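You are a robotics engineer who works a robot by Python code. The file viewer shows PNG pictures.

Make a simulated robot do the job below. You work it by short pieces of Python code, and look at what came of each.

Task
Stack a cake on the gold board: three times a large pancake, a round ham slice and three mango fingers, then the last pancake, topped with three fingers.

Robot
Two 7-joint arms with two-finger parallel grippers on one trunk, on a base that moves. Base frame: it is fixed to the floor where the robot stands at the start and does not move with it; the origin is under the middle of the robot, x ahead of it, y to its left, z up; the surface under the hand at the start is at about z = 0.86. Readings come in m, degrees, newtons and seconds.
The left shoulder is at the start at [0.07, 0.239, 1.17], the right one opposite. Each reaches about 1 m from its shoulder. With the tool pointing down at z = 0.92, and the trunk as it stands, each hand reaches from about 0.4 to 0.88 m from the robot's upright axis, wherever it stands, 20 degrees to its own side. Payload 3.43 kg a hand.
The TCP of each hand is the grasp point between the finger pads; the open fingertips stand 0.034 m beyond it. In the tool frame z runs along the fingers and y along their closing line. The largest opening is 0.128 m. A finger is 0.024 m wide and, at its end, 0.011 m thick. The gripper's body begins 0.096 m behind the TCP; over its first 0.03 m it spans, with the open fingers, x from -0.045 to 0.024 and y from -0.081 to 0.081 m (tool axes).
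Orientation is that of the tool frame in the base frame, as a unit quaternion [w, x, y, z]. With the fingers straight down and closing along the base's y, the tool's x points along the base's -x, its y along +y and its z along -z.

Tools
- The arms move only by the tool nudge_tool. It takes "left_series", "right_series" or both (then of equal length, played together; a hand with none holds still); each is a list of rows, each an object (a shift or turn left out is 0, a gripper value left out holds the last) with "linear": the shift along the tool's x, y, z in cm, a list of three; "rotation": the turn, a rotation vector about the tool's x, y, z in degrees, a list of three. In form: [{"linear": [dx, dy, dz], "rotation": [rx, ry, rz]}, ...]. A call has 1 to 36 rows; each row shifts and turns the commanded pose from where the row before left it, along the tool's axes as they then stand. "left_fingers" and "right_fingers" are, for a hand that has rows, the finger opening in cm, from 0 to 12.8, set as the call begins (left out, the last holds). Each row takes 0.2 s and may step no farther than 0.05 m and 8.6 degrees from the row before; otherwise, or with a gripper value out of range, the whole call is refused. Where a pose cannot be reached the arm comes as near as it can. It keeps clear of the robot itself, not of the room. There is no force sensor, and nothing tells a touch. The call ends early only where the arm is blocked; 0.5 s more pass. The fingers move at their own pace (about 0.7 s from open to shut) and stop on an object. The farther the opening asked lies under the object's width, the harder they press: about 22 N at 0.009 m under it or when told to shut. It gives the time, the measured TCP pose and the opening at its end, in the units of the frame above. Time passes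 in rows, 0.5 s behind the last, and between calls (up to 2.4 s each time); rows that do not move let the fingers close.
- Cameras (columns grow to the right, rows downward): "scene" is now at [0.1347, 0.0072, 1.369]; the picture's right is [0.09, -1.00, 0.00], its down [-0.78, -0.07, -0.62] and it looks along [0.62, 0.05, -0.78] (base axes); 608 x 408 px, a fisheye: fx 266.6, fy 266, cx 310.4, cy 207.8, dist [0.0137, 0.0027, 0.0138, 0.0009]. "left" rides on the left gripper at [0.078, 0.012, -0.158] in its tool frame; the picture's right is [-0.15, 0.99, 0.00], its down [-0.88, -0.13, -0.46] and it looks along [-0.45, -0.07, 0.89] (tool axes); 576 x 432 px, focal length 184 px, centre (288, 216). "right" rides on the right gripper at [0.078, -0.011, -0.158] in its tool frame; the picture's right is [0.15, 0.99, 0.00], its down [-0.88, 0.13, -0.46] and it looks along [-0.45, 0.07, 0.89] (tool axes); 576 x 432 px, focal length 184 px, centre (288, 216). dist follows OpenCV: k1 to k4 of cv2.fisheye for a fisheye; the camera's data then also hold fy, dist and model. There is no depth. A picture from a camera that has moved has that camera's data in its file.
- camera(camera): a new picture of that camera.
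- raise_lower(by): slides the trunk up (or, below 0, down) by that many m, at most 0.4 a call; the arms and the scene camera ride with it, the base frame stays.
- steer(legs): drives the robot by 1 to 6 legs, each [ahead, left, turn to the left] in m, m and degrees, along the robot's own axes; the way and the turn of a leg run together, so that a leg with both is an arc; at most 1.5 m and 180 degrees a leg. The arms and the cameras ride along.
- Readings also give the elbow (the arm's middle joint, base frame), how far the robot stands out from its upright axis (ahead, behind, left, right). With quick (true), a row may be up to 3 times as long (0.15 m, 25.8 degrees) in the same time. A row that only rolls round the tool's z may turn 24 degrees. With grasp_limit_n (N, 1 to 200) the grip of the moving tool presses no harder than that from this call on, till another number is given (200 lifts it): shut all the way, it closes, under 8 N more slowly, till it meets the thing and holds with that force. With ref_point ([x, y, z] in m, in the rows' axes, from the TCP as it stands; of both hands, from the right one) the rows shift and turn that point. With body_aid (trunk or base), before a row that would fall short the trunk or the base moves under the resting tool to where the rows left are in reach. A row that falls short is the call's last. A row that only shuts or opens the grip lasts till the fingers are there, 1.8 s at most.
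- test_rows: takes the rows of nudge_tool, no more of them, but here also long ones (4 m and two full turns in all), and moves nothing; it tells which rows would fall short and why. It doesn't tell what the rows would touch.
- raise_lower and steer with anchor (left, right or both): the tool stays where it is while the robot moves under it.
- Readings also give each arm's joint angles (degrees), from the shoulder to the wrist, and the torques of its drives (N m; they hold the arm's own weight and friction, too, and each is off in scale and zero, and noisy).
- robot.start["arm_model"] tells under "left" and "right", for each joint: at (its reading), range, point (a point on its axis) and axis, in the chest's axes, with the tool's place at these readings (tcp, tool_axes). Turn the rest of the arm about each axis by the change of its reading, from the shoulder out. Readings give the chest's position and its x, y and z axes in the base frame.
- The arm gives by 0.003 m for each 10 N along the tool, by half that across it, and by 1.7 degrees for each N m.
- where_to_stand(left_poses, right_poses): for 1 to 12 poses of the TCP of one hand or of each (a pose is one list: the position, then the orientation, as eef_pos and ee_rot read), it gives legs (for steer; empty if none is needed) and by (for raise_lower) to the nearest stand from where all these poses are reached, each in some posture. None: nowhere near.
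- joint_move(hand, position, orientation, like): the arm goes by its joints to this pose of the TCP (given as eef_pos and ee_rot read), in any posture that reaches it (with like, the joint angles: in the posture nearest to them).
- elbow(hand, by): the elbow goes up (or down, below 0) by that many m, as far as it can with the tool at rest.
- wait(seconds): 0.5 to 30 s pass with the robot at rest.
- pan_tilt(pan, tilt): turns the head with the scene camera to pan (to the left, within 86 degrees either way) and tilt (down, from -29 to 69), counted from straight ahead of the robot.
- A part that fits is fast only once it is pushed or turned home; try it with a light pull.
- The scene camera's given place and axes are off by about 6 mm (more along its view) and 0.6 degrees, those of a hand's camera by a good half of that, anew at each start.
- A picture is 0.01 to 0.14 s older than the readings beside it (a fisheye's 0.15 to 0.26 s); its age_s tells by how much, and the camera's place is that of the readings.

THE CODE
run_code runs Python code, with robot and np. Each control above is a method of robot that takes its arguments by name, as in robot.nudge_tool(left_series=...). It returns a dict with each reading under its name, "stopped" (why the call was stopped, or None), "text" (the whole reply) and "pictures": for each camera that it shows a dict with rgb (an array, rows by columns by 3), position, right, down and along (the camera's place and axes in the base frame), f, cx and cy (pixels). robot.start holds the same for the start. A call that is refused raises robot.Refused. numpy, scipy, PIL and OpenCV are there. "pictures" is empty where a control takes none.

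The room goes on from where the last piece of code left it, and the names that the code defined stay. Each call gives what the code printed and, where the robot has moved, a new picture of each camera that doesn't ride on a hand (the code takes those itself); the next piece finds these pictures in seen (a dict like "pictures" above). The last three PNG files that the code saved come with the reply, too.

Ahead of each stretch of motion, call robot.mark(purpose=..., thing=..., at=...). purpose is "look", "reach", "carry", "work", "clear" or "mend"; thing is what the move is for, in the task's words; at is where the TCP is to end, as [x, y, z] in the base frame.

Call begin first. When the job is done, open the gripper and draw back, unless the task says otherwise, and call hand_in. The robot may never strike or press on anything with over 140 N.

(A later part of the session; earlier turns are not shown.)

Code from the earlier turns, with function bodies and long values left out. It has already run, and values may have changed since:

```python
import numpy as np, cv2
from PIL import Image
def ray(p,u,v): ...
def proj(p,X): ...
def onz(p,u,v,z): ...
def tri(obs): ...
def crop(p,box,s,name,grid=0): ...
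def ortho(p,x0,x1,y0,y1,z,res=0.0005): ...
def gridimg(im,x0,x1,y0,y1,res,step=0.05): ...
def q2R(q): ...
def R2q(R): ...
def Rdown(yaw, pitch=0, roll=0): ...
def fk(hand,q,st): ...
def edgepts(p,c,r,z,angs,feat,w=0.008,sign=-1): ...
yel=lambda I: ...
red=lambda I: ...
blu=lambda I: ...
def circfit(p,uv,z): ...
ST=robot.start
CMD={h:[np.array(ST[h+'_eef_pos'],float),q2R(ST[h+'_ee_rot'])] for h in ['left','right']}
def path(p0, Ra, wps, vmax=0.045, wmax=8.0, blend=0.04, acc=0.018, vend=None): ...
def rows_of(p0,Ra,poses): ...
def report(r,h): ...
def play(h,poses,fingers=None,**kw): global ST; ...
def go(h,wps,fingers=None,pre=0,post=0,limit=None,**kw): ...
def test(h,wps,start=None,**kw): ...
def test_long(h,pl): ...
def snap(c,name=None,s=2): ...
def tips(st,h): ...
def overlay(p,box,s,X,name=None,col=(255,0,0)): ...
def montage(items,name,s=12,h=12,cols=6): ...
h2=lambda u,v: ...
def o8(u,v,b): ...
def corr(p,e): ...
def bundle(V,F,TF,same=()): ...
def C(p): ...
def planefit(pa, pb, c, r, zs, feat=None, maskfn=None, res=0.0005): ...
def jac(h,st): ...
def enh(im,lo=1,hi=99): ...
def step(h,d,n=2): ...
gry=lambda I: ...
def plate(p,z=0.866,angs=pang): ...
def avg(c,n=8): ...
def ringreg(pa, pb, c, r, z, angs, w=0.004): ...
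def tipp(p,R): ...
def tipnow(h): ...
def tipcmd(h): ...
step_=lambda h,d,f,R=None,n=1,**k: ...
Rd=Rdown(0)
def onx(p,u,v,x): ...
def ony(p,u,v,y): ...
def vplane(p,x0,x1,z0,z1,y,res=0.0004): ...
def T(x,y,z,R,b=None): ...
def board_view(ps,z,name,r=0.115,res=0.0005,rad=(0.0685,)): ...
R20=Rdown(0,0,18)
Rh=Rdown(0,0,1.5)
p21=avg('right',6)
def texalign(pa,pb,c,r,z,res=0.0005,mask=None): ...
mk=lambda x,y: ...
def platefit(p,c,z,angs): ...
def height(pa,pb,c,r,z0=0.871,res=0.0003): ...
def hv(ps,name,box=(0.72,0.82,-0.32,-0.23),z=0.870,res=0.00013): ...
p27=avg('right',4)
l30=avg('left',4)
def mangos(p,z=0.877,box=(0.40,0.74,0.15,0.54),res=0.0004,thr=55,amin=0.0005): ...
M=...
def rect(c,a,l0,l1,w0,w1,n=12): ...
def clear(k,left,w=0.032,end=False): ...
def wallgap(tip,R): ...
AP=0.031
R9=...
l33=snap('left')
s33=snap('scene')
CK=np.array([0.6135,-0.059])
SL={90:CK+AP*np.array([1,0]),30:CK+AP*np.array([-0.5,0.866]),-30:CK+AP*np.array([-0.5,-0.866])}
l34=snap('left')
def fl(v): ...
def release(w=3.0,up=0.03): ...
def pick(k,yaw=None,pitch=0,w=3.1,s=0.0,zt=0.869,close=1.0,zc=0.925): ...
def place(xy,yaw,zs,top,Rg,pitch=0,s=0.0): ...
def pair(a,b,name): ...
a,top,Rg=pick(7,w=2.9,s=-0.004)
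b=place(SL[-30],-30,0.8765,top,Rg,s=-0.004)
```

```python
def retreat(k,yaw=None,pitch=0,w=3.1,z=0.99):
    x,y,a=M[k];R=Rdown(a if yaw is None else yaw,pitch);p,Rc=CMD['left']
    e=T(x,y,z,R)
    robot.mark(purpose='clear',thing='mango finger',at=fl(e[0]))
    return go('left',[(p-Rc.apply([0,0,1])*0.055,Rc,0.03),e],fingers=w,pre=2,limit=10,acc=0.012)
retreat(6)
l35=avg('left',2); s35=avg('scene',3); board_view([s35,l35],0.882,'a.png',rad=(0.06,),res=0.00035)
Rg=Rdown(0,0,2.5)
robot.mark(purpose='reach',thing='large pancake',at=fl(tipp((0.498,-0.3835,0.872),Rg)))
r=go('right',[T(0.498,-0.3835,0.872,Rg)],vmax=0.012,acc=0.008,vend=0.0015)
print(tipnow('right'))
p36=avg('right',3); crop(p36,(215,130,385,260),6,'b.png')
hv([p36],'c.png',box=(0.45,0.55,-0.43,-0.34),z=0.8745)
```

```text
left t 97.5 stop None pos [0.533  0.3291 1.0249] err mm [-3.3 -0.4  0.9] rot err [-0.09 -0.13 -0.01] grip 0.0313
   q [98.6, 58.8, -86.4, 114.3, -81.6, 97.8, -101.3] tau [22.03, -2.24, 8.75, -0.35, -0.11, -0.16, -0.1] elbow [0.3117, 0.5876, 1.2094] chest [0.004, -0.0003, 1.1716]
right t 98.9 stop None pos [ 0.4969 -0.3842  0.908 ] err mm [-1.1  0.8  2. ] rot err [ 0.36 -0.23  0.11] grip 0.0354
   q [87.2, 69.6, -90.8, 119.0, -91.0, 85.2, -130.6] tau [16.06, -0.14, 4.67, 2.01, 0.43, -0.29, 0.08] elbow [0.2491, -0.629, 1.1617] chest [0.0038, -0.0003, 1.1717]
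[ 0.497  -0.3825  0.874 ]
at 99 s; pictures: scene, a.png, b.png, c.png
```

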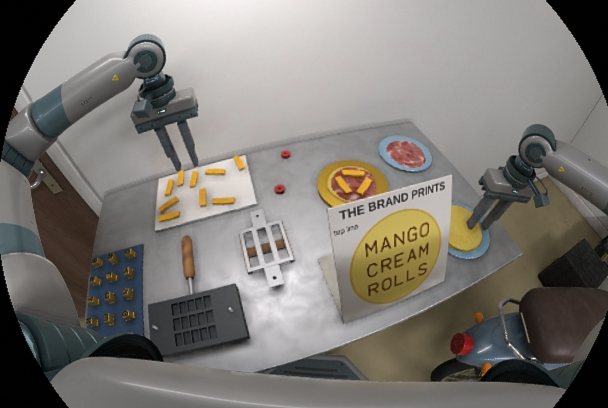

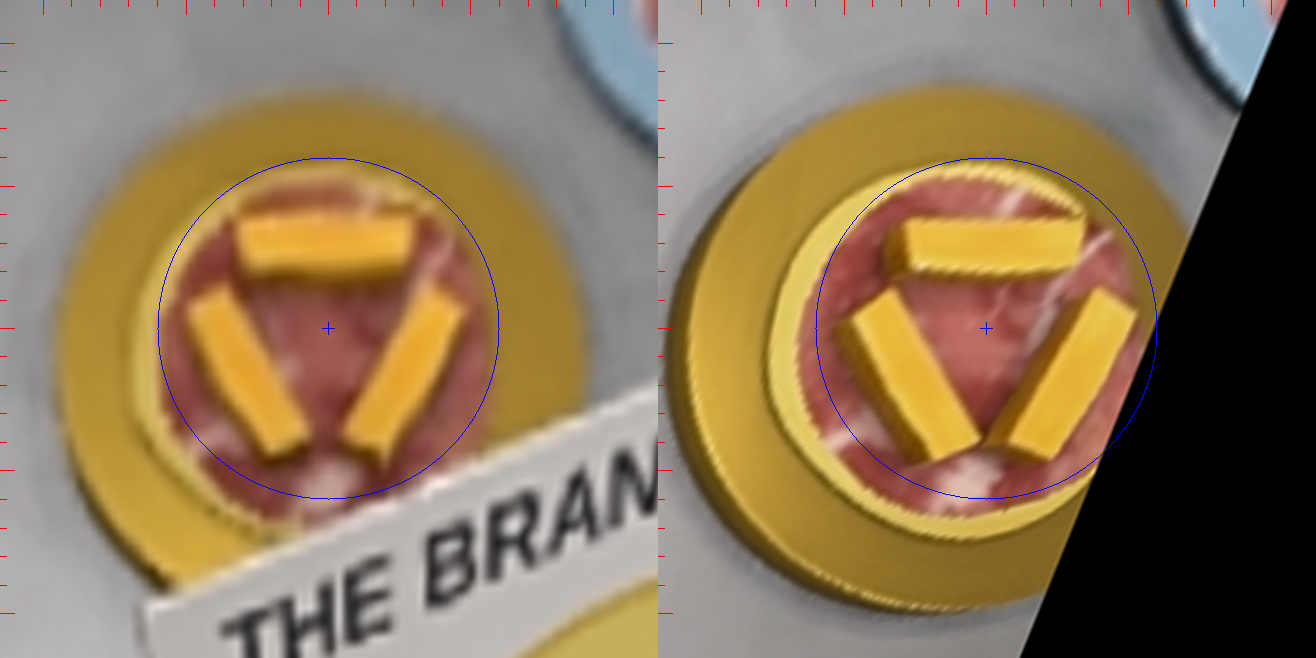

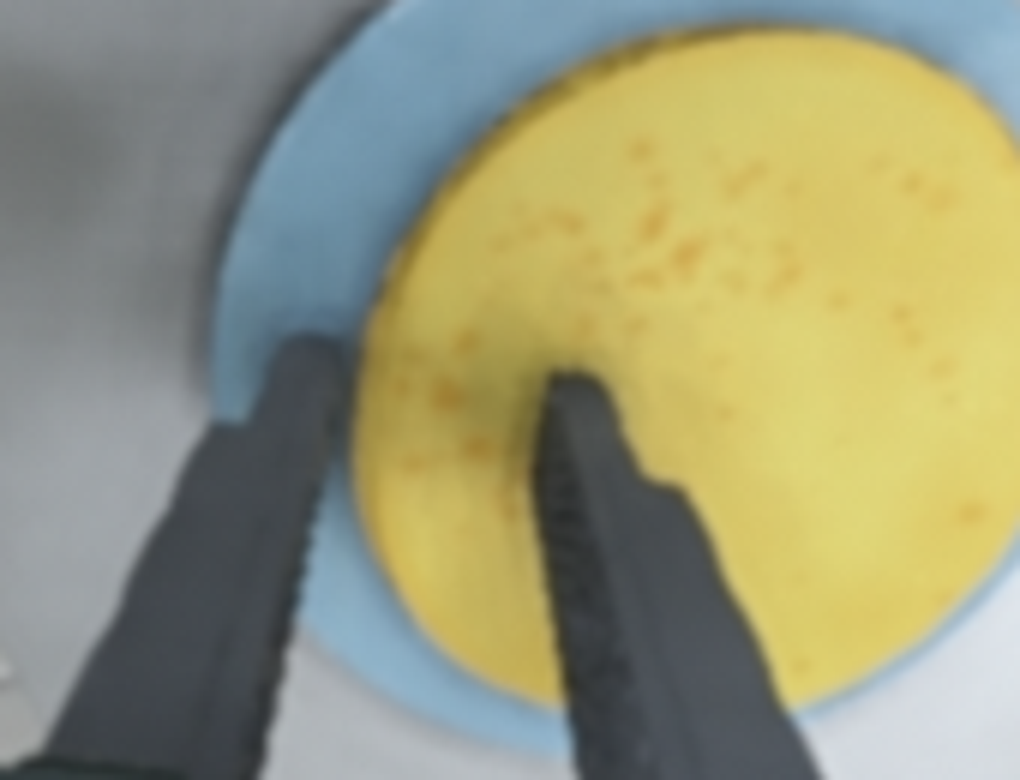

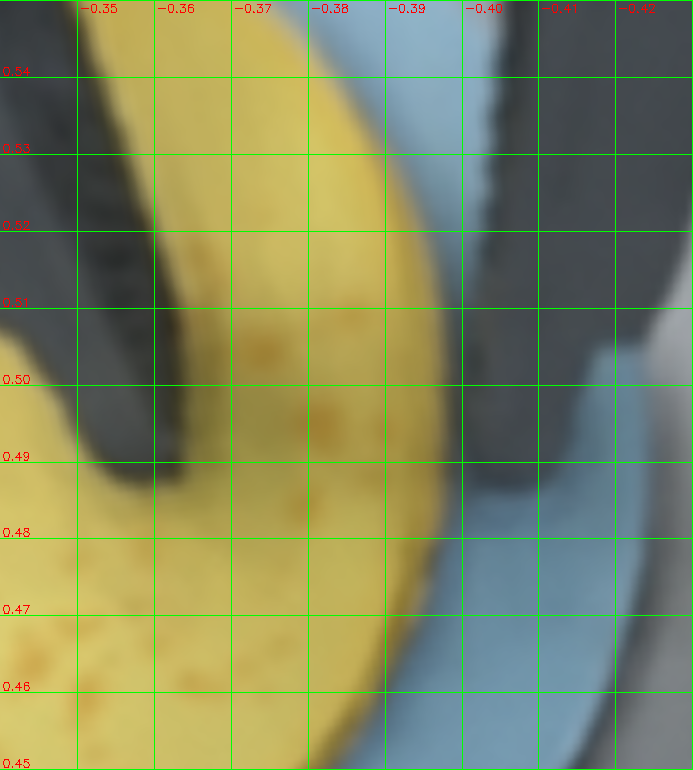

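```python
def gather(roll0,roll1,dy=0.0155,dz=0.0004,n=10,u=(0,1,0),yaw=0):
    t0=tipcmd('right');ps=[]
    for i in range(1,n+1):
        f=i/n;R=Rdown(yaw,0,roll0+(roll1-roll0)*f**1.5)
        ps.append((tipp(t0+np.array(u)*dy*f+[0,0,dz*min(1,3*f)],R),R))
    return play('right',ps+[ps[-1]],0.0,grasp_limit_n=8)
r=gather(2.5,4.0)
print(tipnow('right'))
p37=avg('right',3); crop(p37,(215,130,385,260),6,'b.png')
```

```text
right t 101.2 stop None pos [ 0.4981 -0.3702  0.9081] err mm [0.1 0.2 1.8] rot err [-0.22 -0.23  0.11] grip 0.0041
   q [86.8, 68.7, -90.2, 119.6, -90.6, 84.5, -129.2] tau [16.4, -0.5, 5.43, 2.84, 0.42, -0.41, 0.15] elbow [0.2582, -0.6269, 1.1619] chest [0.0037, -0.0001, 1.1716]
[ 0.4982 -0.368   0.8742]
at 101 s; pictures: scene, b.png
```

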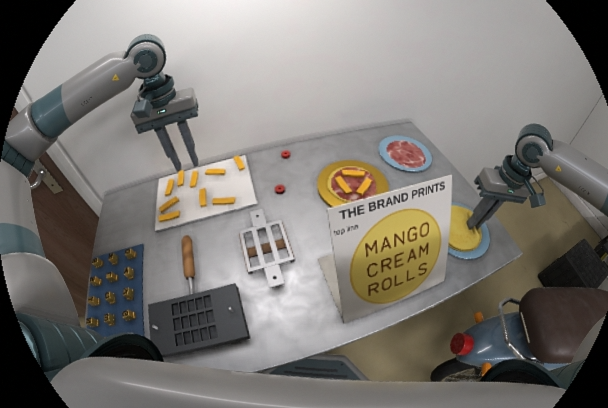

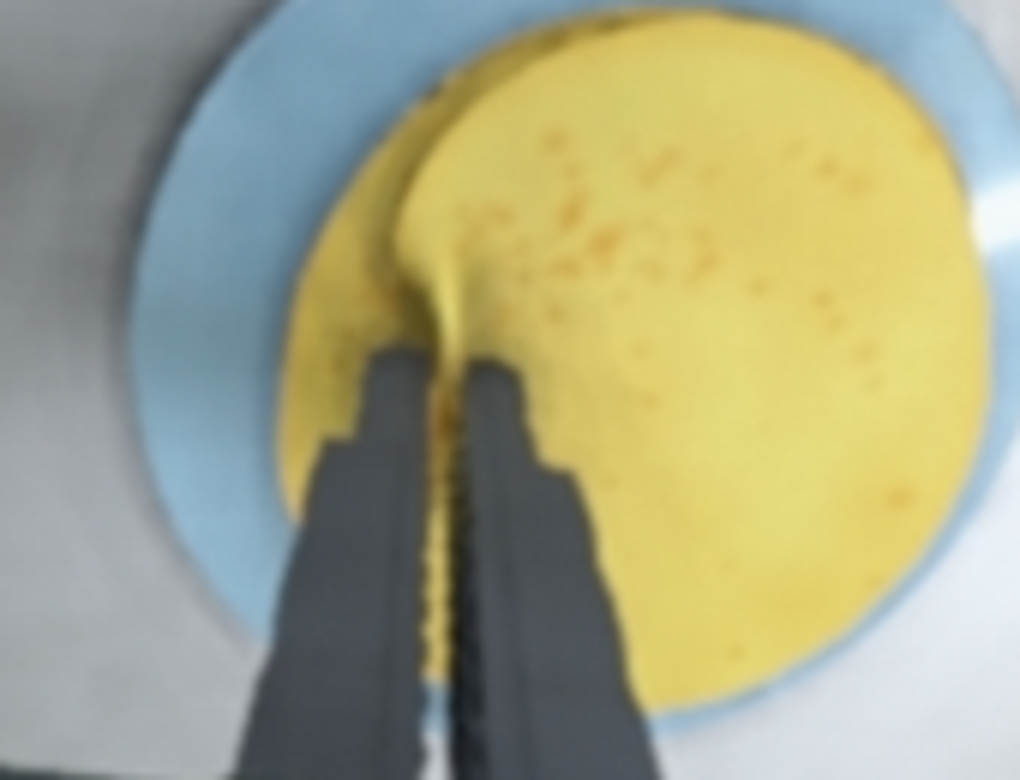

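```python
robot.mark(purpose='carry',thing='large pancake',at=[0.614,-0.118,0.925])
t=tipcmd('right')
r=go('right',[T(t[0],t[1]+0.008,t[2]+0.04,Rd,0.03),T(0.499,-0.338,0.965,Rd)],pre=1,acc=0.005,vmax=0.018)
p38=avg('right',2); crop(p38,(215,110,385,240),6,'a.png'); s38=avg('scene',2); crop(s38,(440,170,520,265),10,'b.png')
```

```text
right t 103.5 stop None pos [ 0.4983 -0.3376  0.9982] err mm [-0.7  0.4 -0.8] rot err [0.46 0.   0.  ] grip 0.0041
   q [97.1, 63.2, -87.2, 121.1, -82.6, 95.6, -121.6] tau [20.5, -2.59, 6.16, 1.15, 0.31, -0.1, 0.02] elbow [0.2901, -0.608, 1.1992] chest [0.0033, -0.0004, 1.1677]
at 104 s; pictures: scene, a.png, b.png
```

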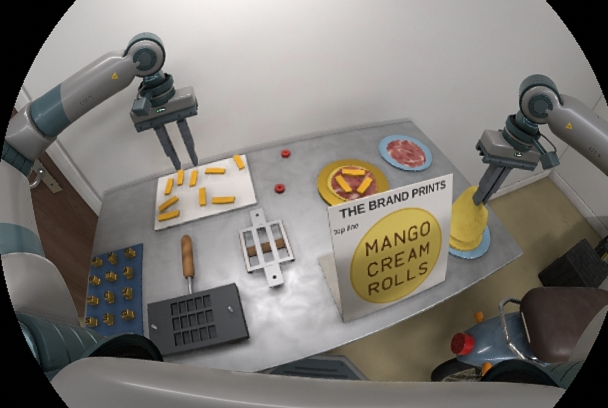

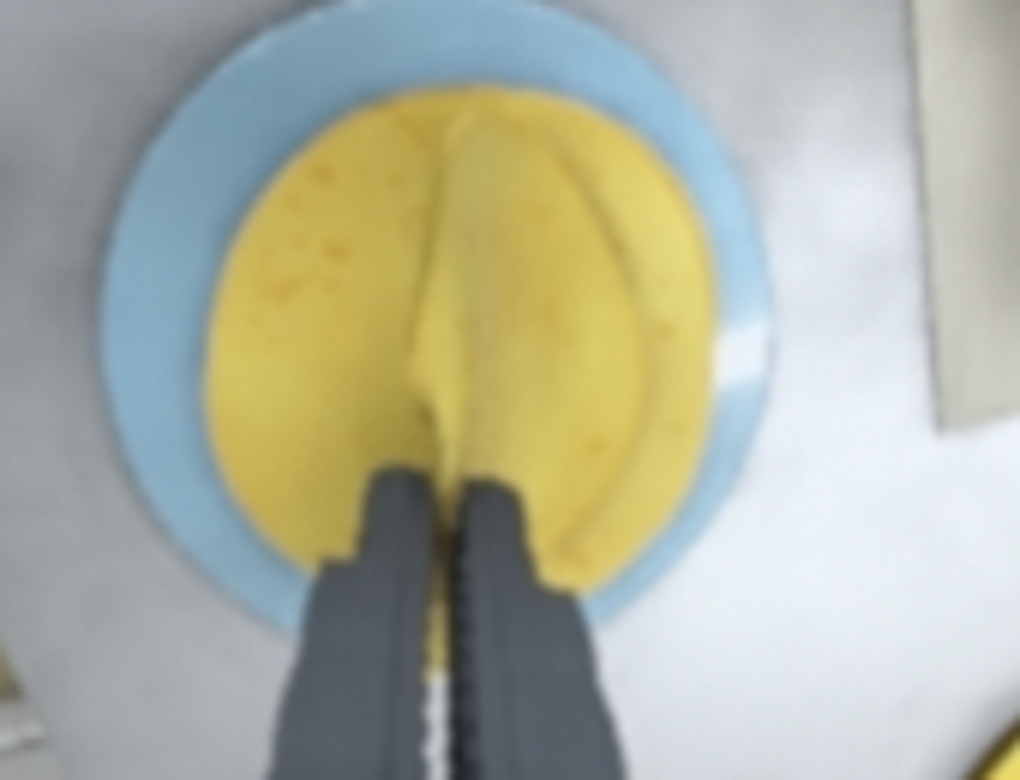

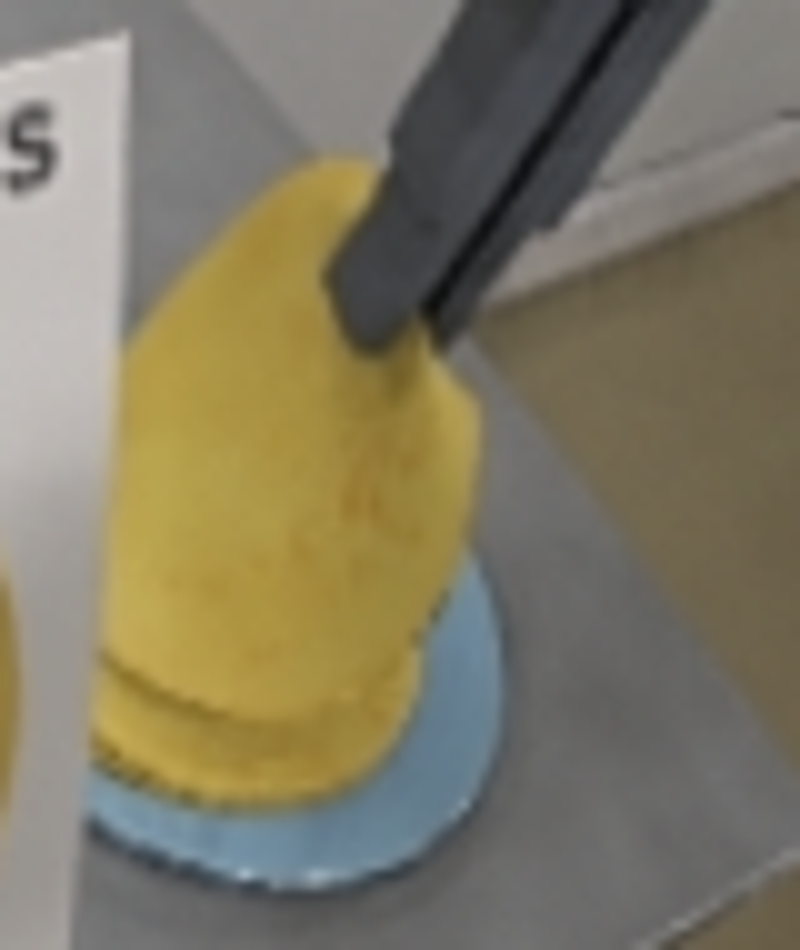

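```python
wp=[T(0.503,-0.327,1.025,Rd,0.03),T(0.614,-0.28,1.03,Rd,0.07),T(0.614,-0.06,1.025,Rd,0.05),T(0.614,0.018,1.008,Rd)]
r=go('right',wp,vmax=0.03,acc=0.008)
def hang(name='a.png'):
    p=avg('right',2); s=avg('scene',2); l=avg('left',2)
    y=tipnow('right')[1]
    A=vplane(C(l),0.52,0.71,0.86,1.05,y,0.0004)
    Bm=np.array(crop(s,(300,120,395,215),5,None)); Cc=np.array(crop(p,(200,120,358,278),3,None))
    h=min(A.shape[0],Bm.shape[0],Cc.shape[0])
    Image.fromarray(np.hstack([A[:h],Bm[:h],Cc[:h]])).save(name); return p,s,l
p39,s39,l39=hang()
```

```text
right t 108.6 stop None pos [0.6129 0.0164 1.0415] err mm [-1.1 -1.6 -0.5] rot err [-0.23 -0.11 -0.11] grip 0.0041
   q [99.9, 12.3, -87.1, 86.4, -81.0, 95.5, -105.2] tau [30.2, 0.2, 6.6, 0.92, 0.4, -0.19, 0.07] elbow [0.4868, -0.2984, 1.2419] chest [0.0056, 0.0014, 1.168]
at 109 s; pictures: scene, a.png
```

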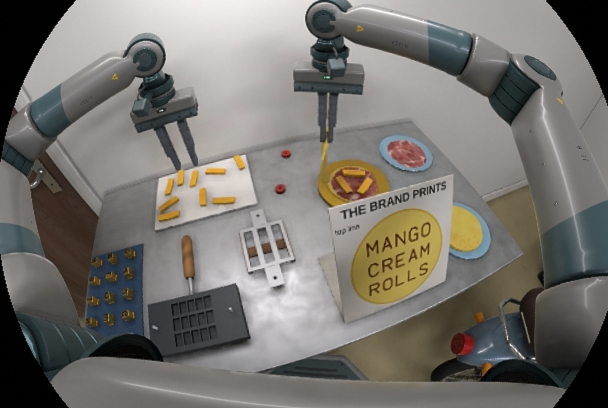

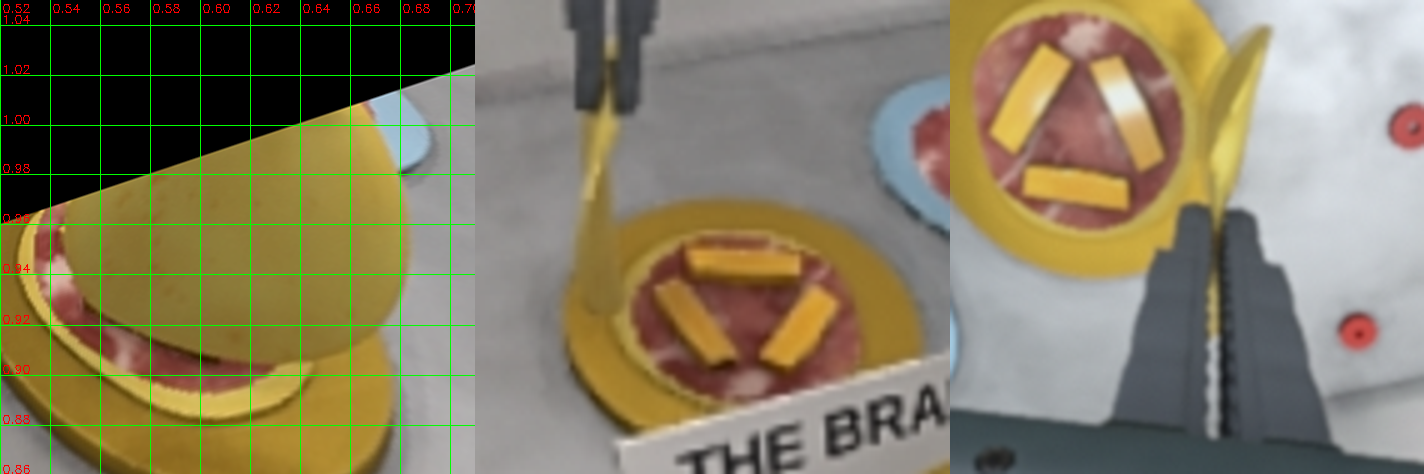

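```python
wp=[T(0.6145,0.015,0.986,Rd,0.01),T(0.6145,-0.003,0.970,Rdown(0,0,2),0.015),T(0.6145,-0.054,0.931,Rdown(0,0,10),0.03),T(0.6145,-0.084,0.906,Rdown(0,0,15))]
r=go('right',wp,vmax=0.014,acc=0.006)
p40=snap('right'); s40=snap('scene'); board_view([p40,s40],0.882,'a.png',res=0.00035); crop(p40,(195,110,415,270),5,'c.png')
```

```text
right t 112.3 stop None pos [ 0.6148 -0.0934  0.9393] err mm [ 0.3 -0.6  0.5] rot err [-0.05 -0.34 -0.04] grip 0.0041
   q [86.6, 33.7, -84.9, 100.3, -86.7, 79.7, -113.8] tau [28.33, -0.23, 7.4, 2.33, 0.45, -0.54, 0.12] elbow [0.4436, -0.4506, 1.15] chest [0.0055, 0.0019, 1.1688]
at 112 s; pictures: scene, a.png, c.png
```

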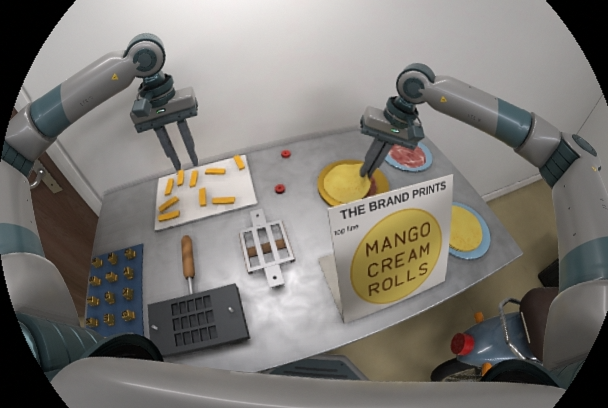

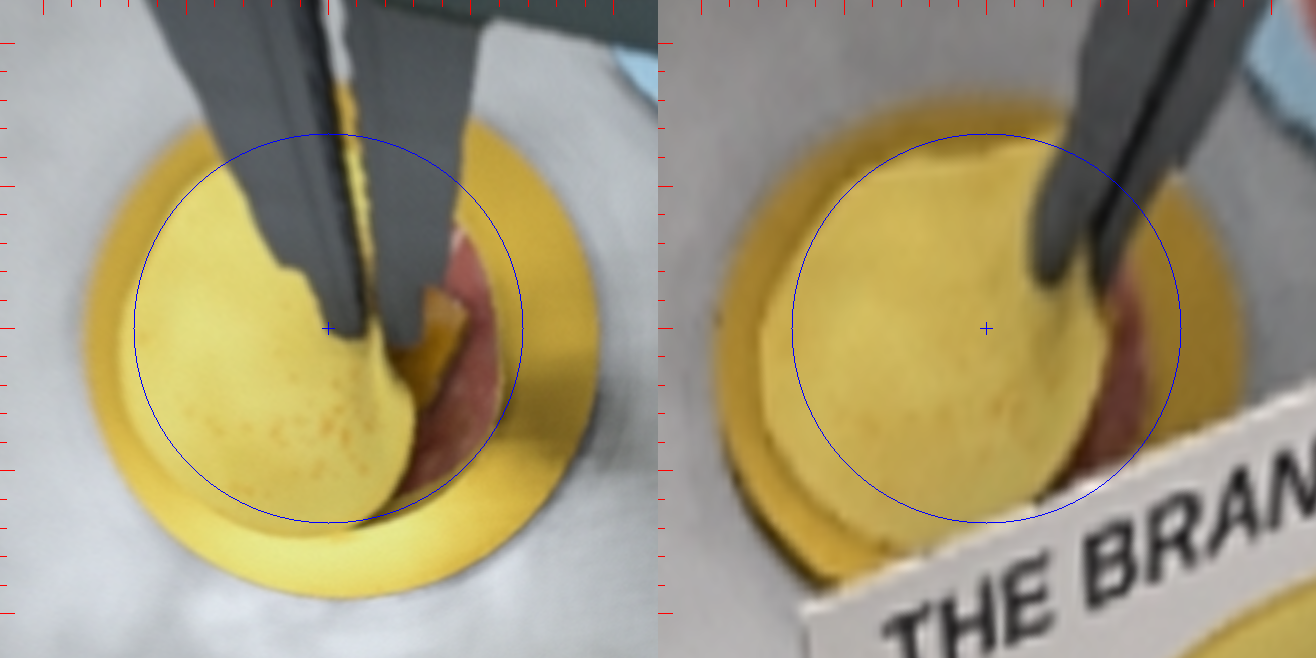

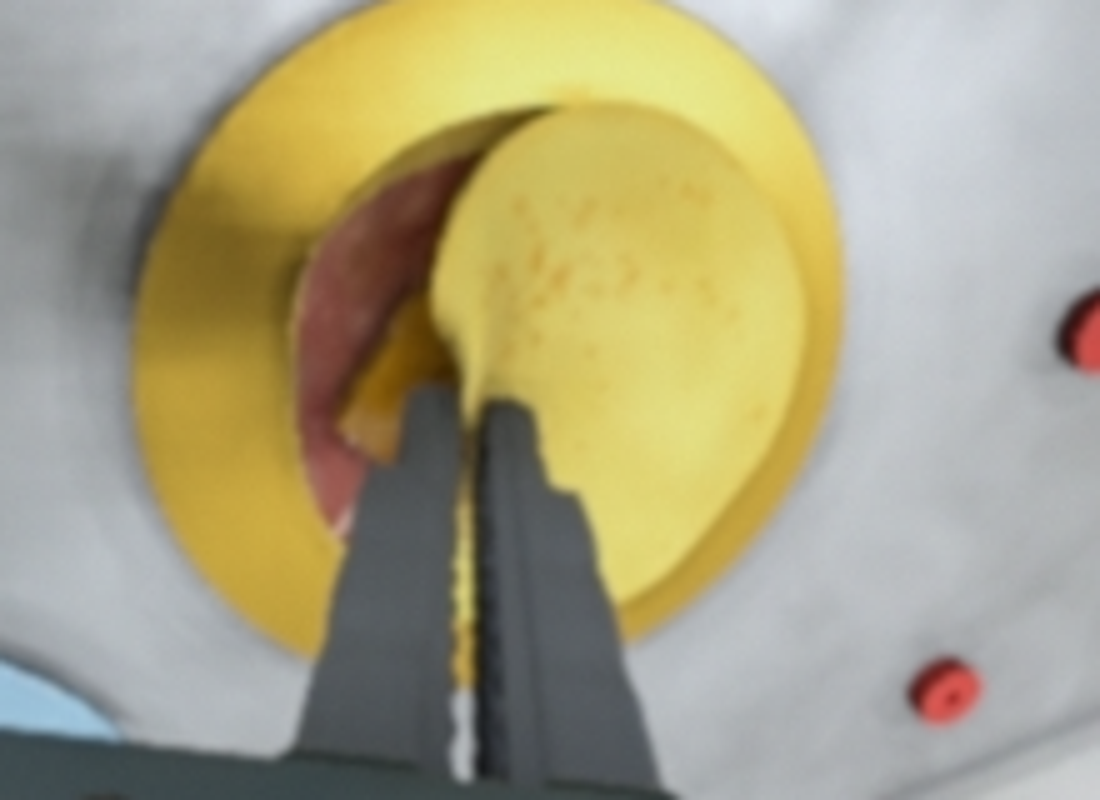

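```python
r=go('right',[T(0.6145,-0.104,0.895,R20)],vmax=0.010,acc=0.005,vend=0.004)
p41=snap('right'); s41=snap('scene'); board_view([p41,s41],0.880,'a.png',res=0.00035); crop(p41,(195,110,415,270),5,'c.png')
```

```text
right t 113.4 stop None pos [ 0.6133 -0.1156  0.9275] err mm [-1.2 -1.1  0.2] rot err [-0.05  0.13 -0.1 ] grip 0.0041
   q [84.3, 37.3, -83.9, 100.9, -85.9, 77.4, -117.3] tau [28.36, 0.68, 7.68, 2.85, 0.58, -0.53, -0.02] elbow [0.4265, -0.4721, 1.1374] chest [0.0054, 0.0016, 1.1688]
at 113 s; pictures: scene, a.png, c.png
```

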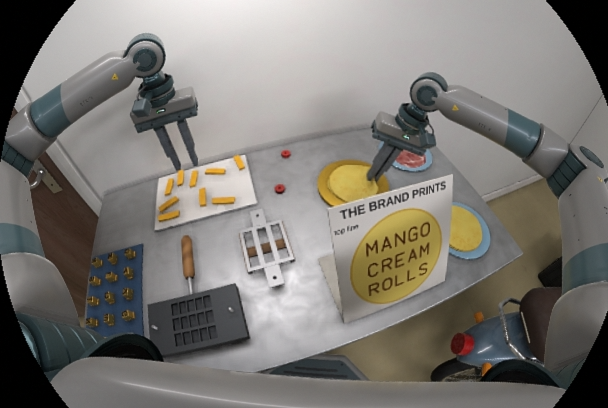

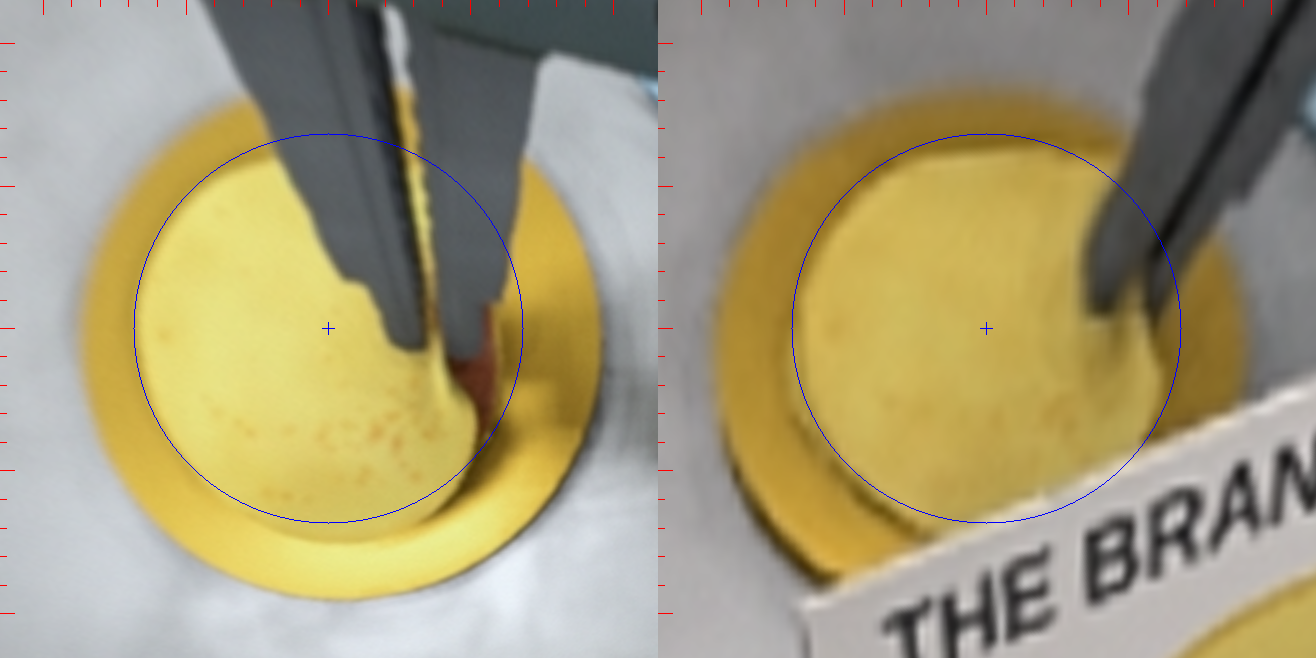

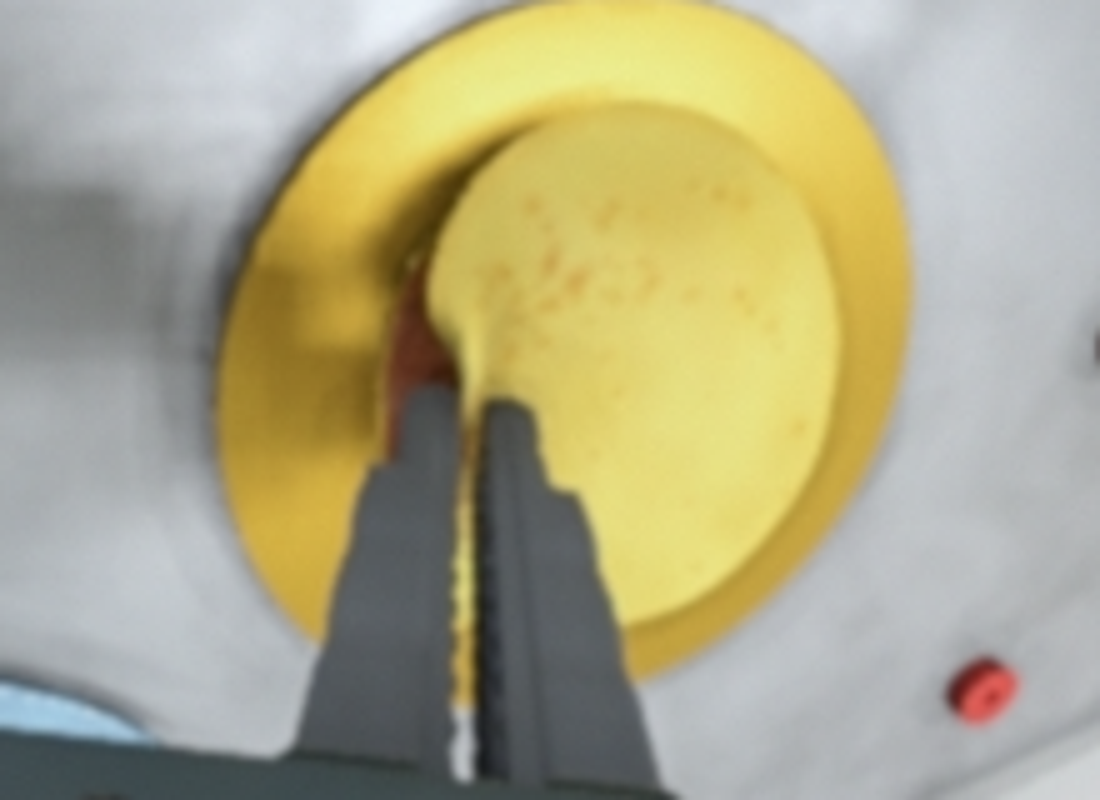

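```python
robot.mark(purpose='clear',thing='large pancake',at=[0.617,-0.13,0.96])
r=go('right',[T(0.617,-0.120,0.927,Rdown(0,0,14))],fingers=3.6,pre=2,vmax=0.02,acc=0.008)
p42=avg('right',3); s42=avg('scene',3); board_view([p42,s42],0.882,'a.png',res=0.00035); crop(p42,(215,110,405,260),6,'b.png')
Image.fromarray(np.hstack([gridimg(ortho(C(p),0.68,0.87,-0.33,-0.14,0.870,0.0003),0.68,0.87,-0.33,-0.14,0.0003,0.05) for p in (p27,p21)])).save('c.png')
```

```text
right t 115.3 stop None pos [ 0.6165 -0.1296  0.9606] err mm [-0.5 -1.4  0.6] rot err [ 0.01 -0.21 -0.14] grip 0.0361
   q [88.6, 37.1, -84.7, 100.5, -84.3, 81.9, -116.8] tau [28.4, -0.81, 5.73, 2.75, 0.43, -0.33, 0.14] elbow [0.4316, -0.4715, 1.1637] chest [0.0054, 0.0006, 1.1709]
at 115 s; pictures: scene, a.png, b.png, c.png
```

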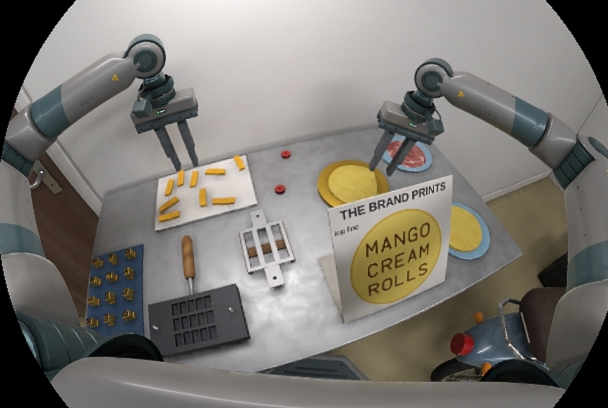

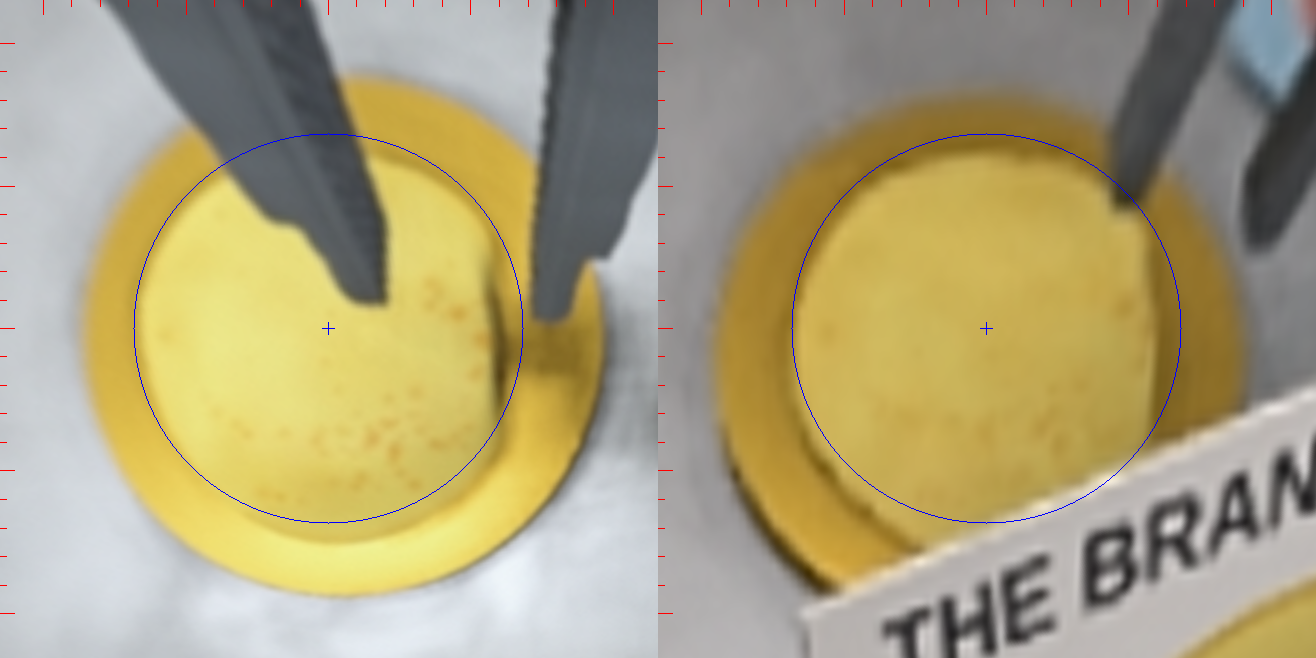

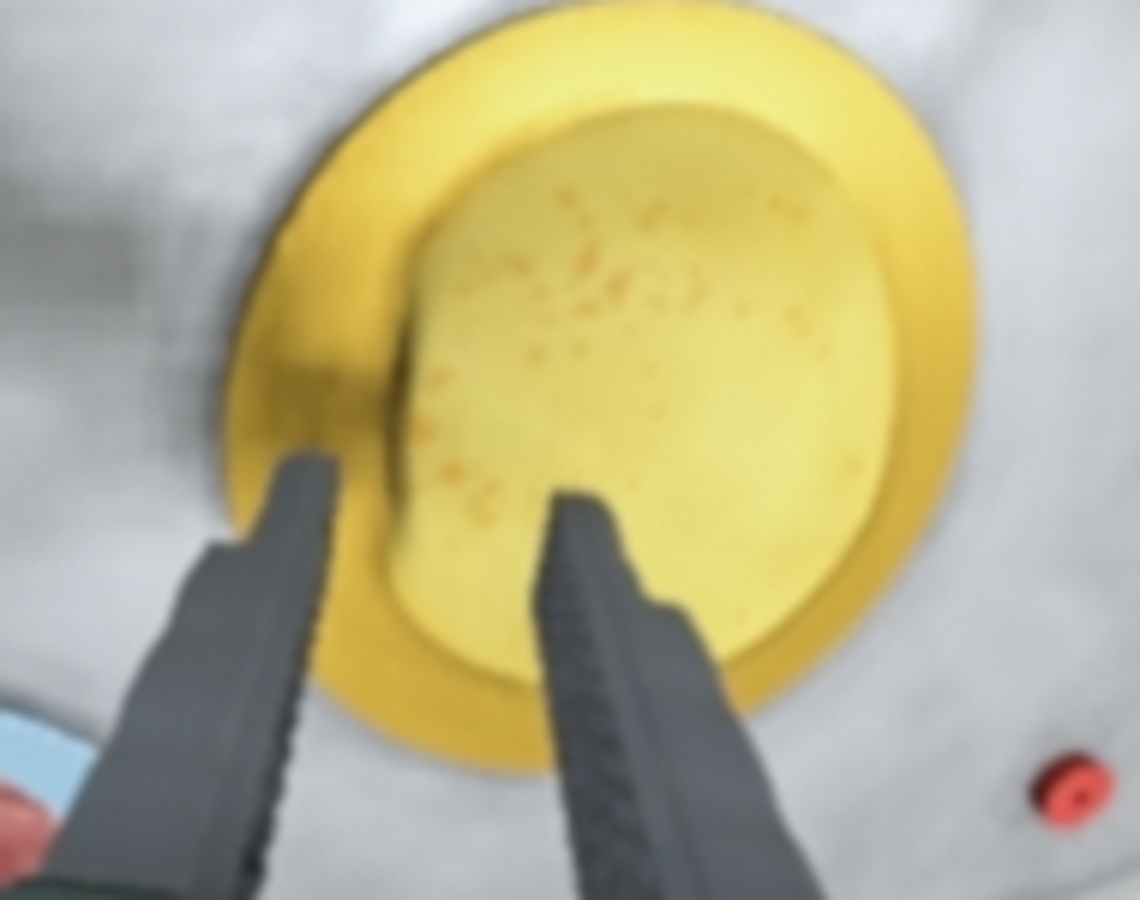

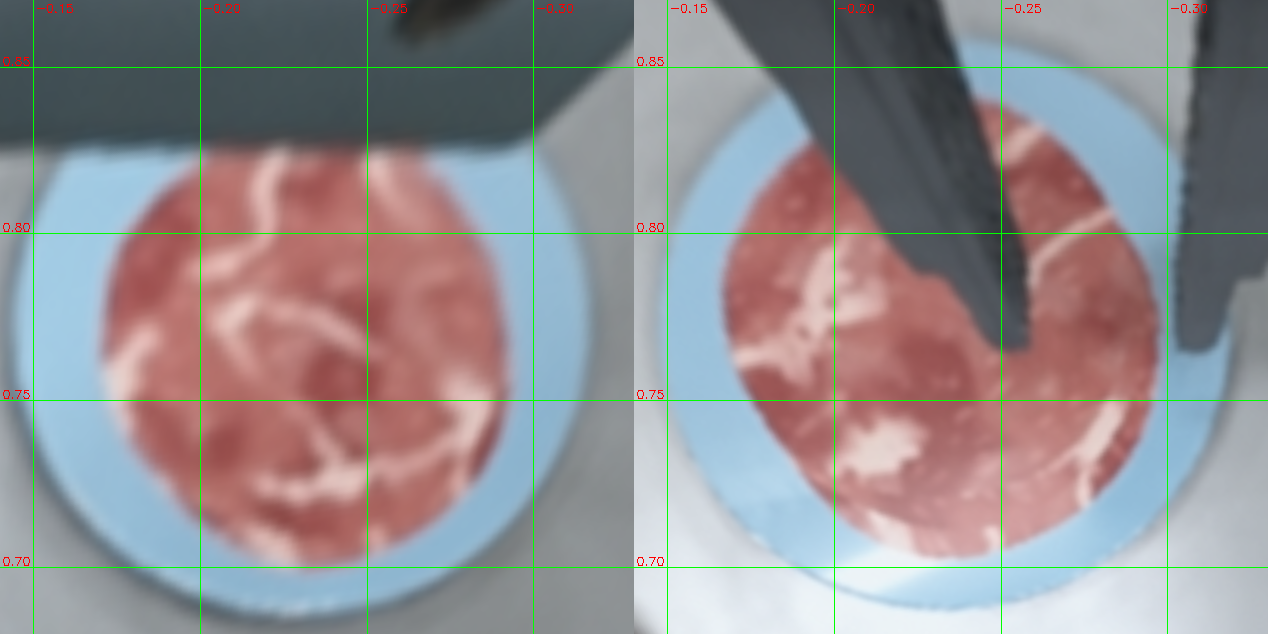

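```python
robot.mark(purpose='reach',thing='round ham slice',at=[0.762,-0.279,0.93])
r=go('right',[T(0.70,-0.21,0.94,Rdown(0,0,6),0.08),T(0.762,-0.278,0.90,Rh)],vmax=0.04,acc=0.015,vend=0.01)
p43=avg('right',8); crop(p43,(400,60,576,200),7,'a.png')
Image.fromarray(gridimg(ortho(C(p43),0.68,0.87,-0.33,-0.14,0.870,0.0002),0.68,0.87,-0.33,-0.14,0.0002,0.05)).save('b.png')
l43=avg('left',3); s43=avg('scene',6); crop(s43,(315,155,395,210),14,'c.png')
```

```text
right t 117.9 stop None pos [ 0.7616 -0.2801  0.9351] err mm [-0.4 -1.2  1.1] rot err [-0.01 -0.    0.11] grip 0.0361
   q [89.7, 31.4, -88.8, 63.0, -89.6, 89.8, -148.5] tau [32.25, -1.65, 5.62, 1.3, 0.31, -0.18, 0.06] elbow [0.4509, -0.4356, 1.1686] chest [0.0058, 0.0005, 1.1709]
at 118 s; pictures: scene, a.png, b.png, c.png
```

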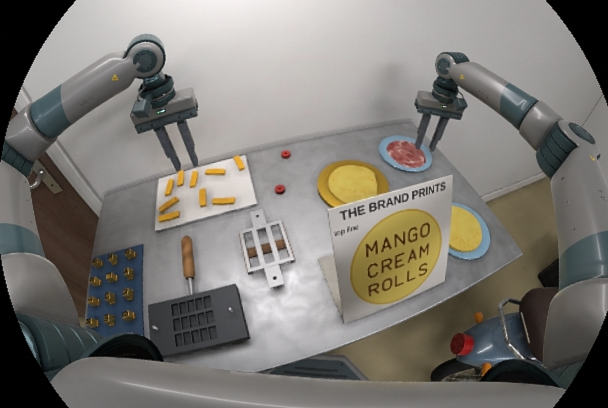

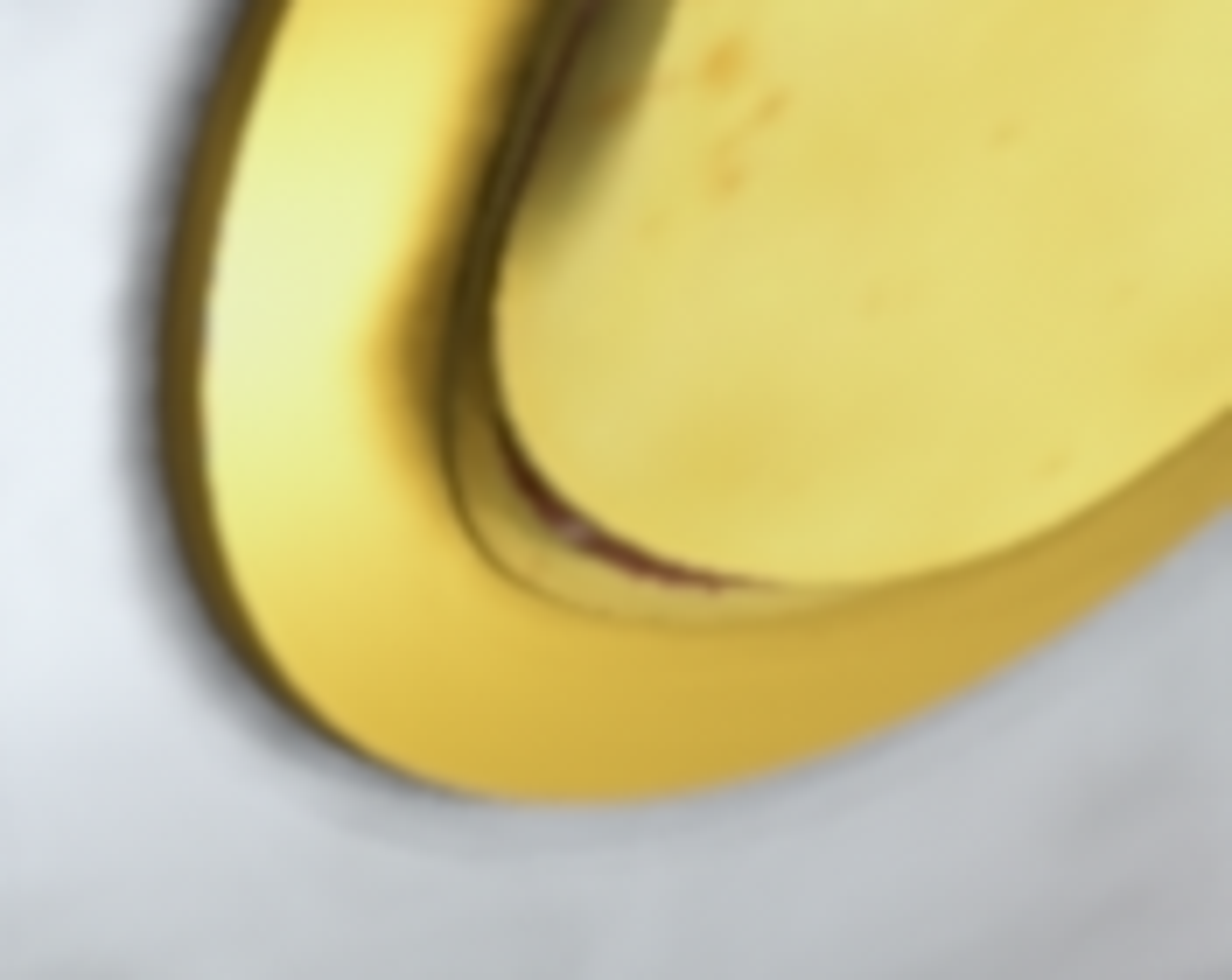

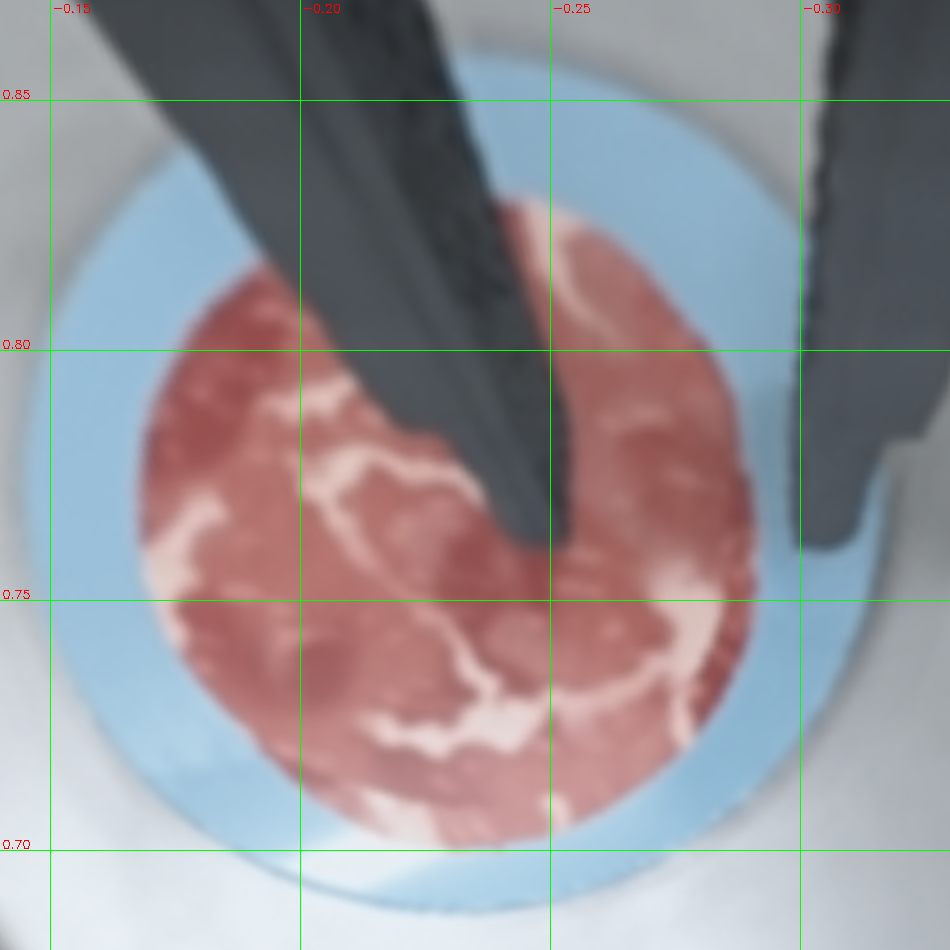

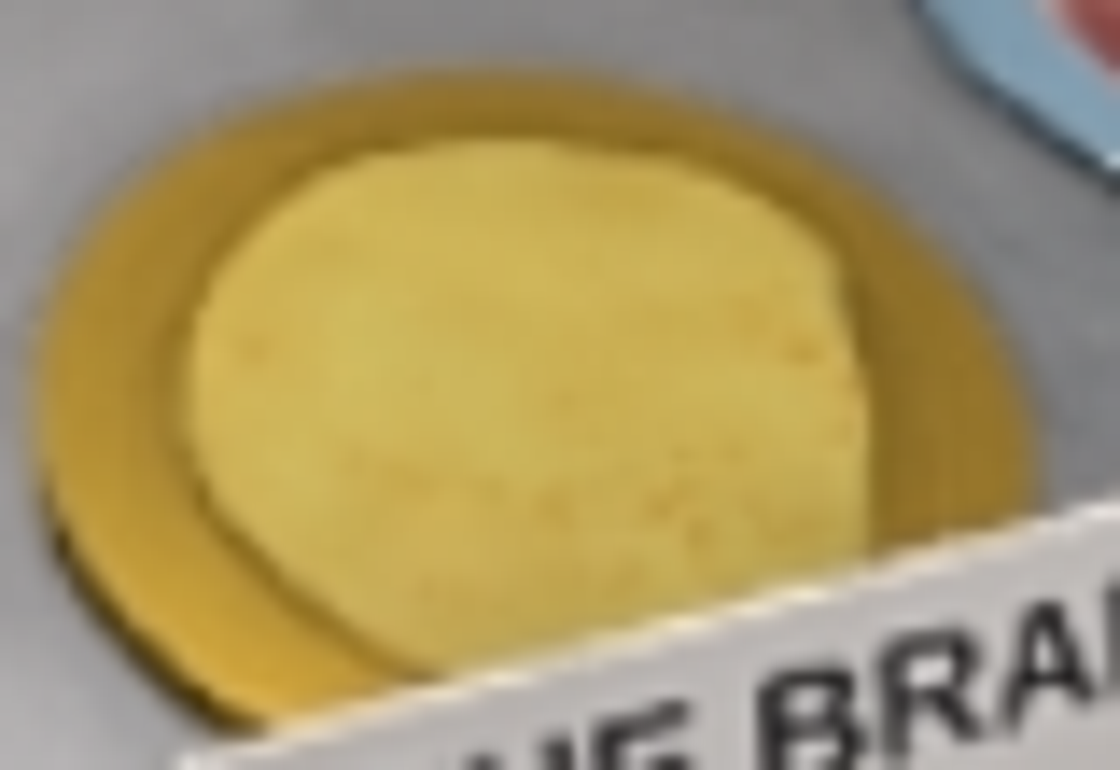

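```python
g=(np.clip(p43['rgb']/255.,0,1)**0.6*255).astype(np.uint8)
crop({'rgb':g},(420,0,576,170),7,'a.png')
c43=C(p43)
print(onz(c43,400+725/7,60+62/7,0.886),onz(C(p42),215+455/6,110+472/6,0.886))
print('spotA',tri([(c43,400+725/7-.5,60+62/7-.5),(C(p42),215+455/6-.5,110+472/6-.5),(C(s43),315+800/14-.5,155+350/14-.5)]))
print('spotB',tri([(c43,400+605/7-.5,60+105/7-.5),(C(p42),215+420/6-.5,110+430/6-.5)]))
```

```text
[ 0.617  -0.1029  0.886 ] [ 0.6204 -0.1056  0.886 ]
spotA (array([ 0.6181, -0.1065,  0.8886]), [array([-0.9,  0.6]), array([ 0.6, -0.5]), array([ 0.2, -0.2])])
spotB (array([ 0.6174, -0.1094,  0.8738]), [array([-2.2, -3.2]), array([1.8, 2.1])])
at 118 s; pictures: a.png
```

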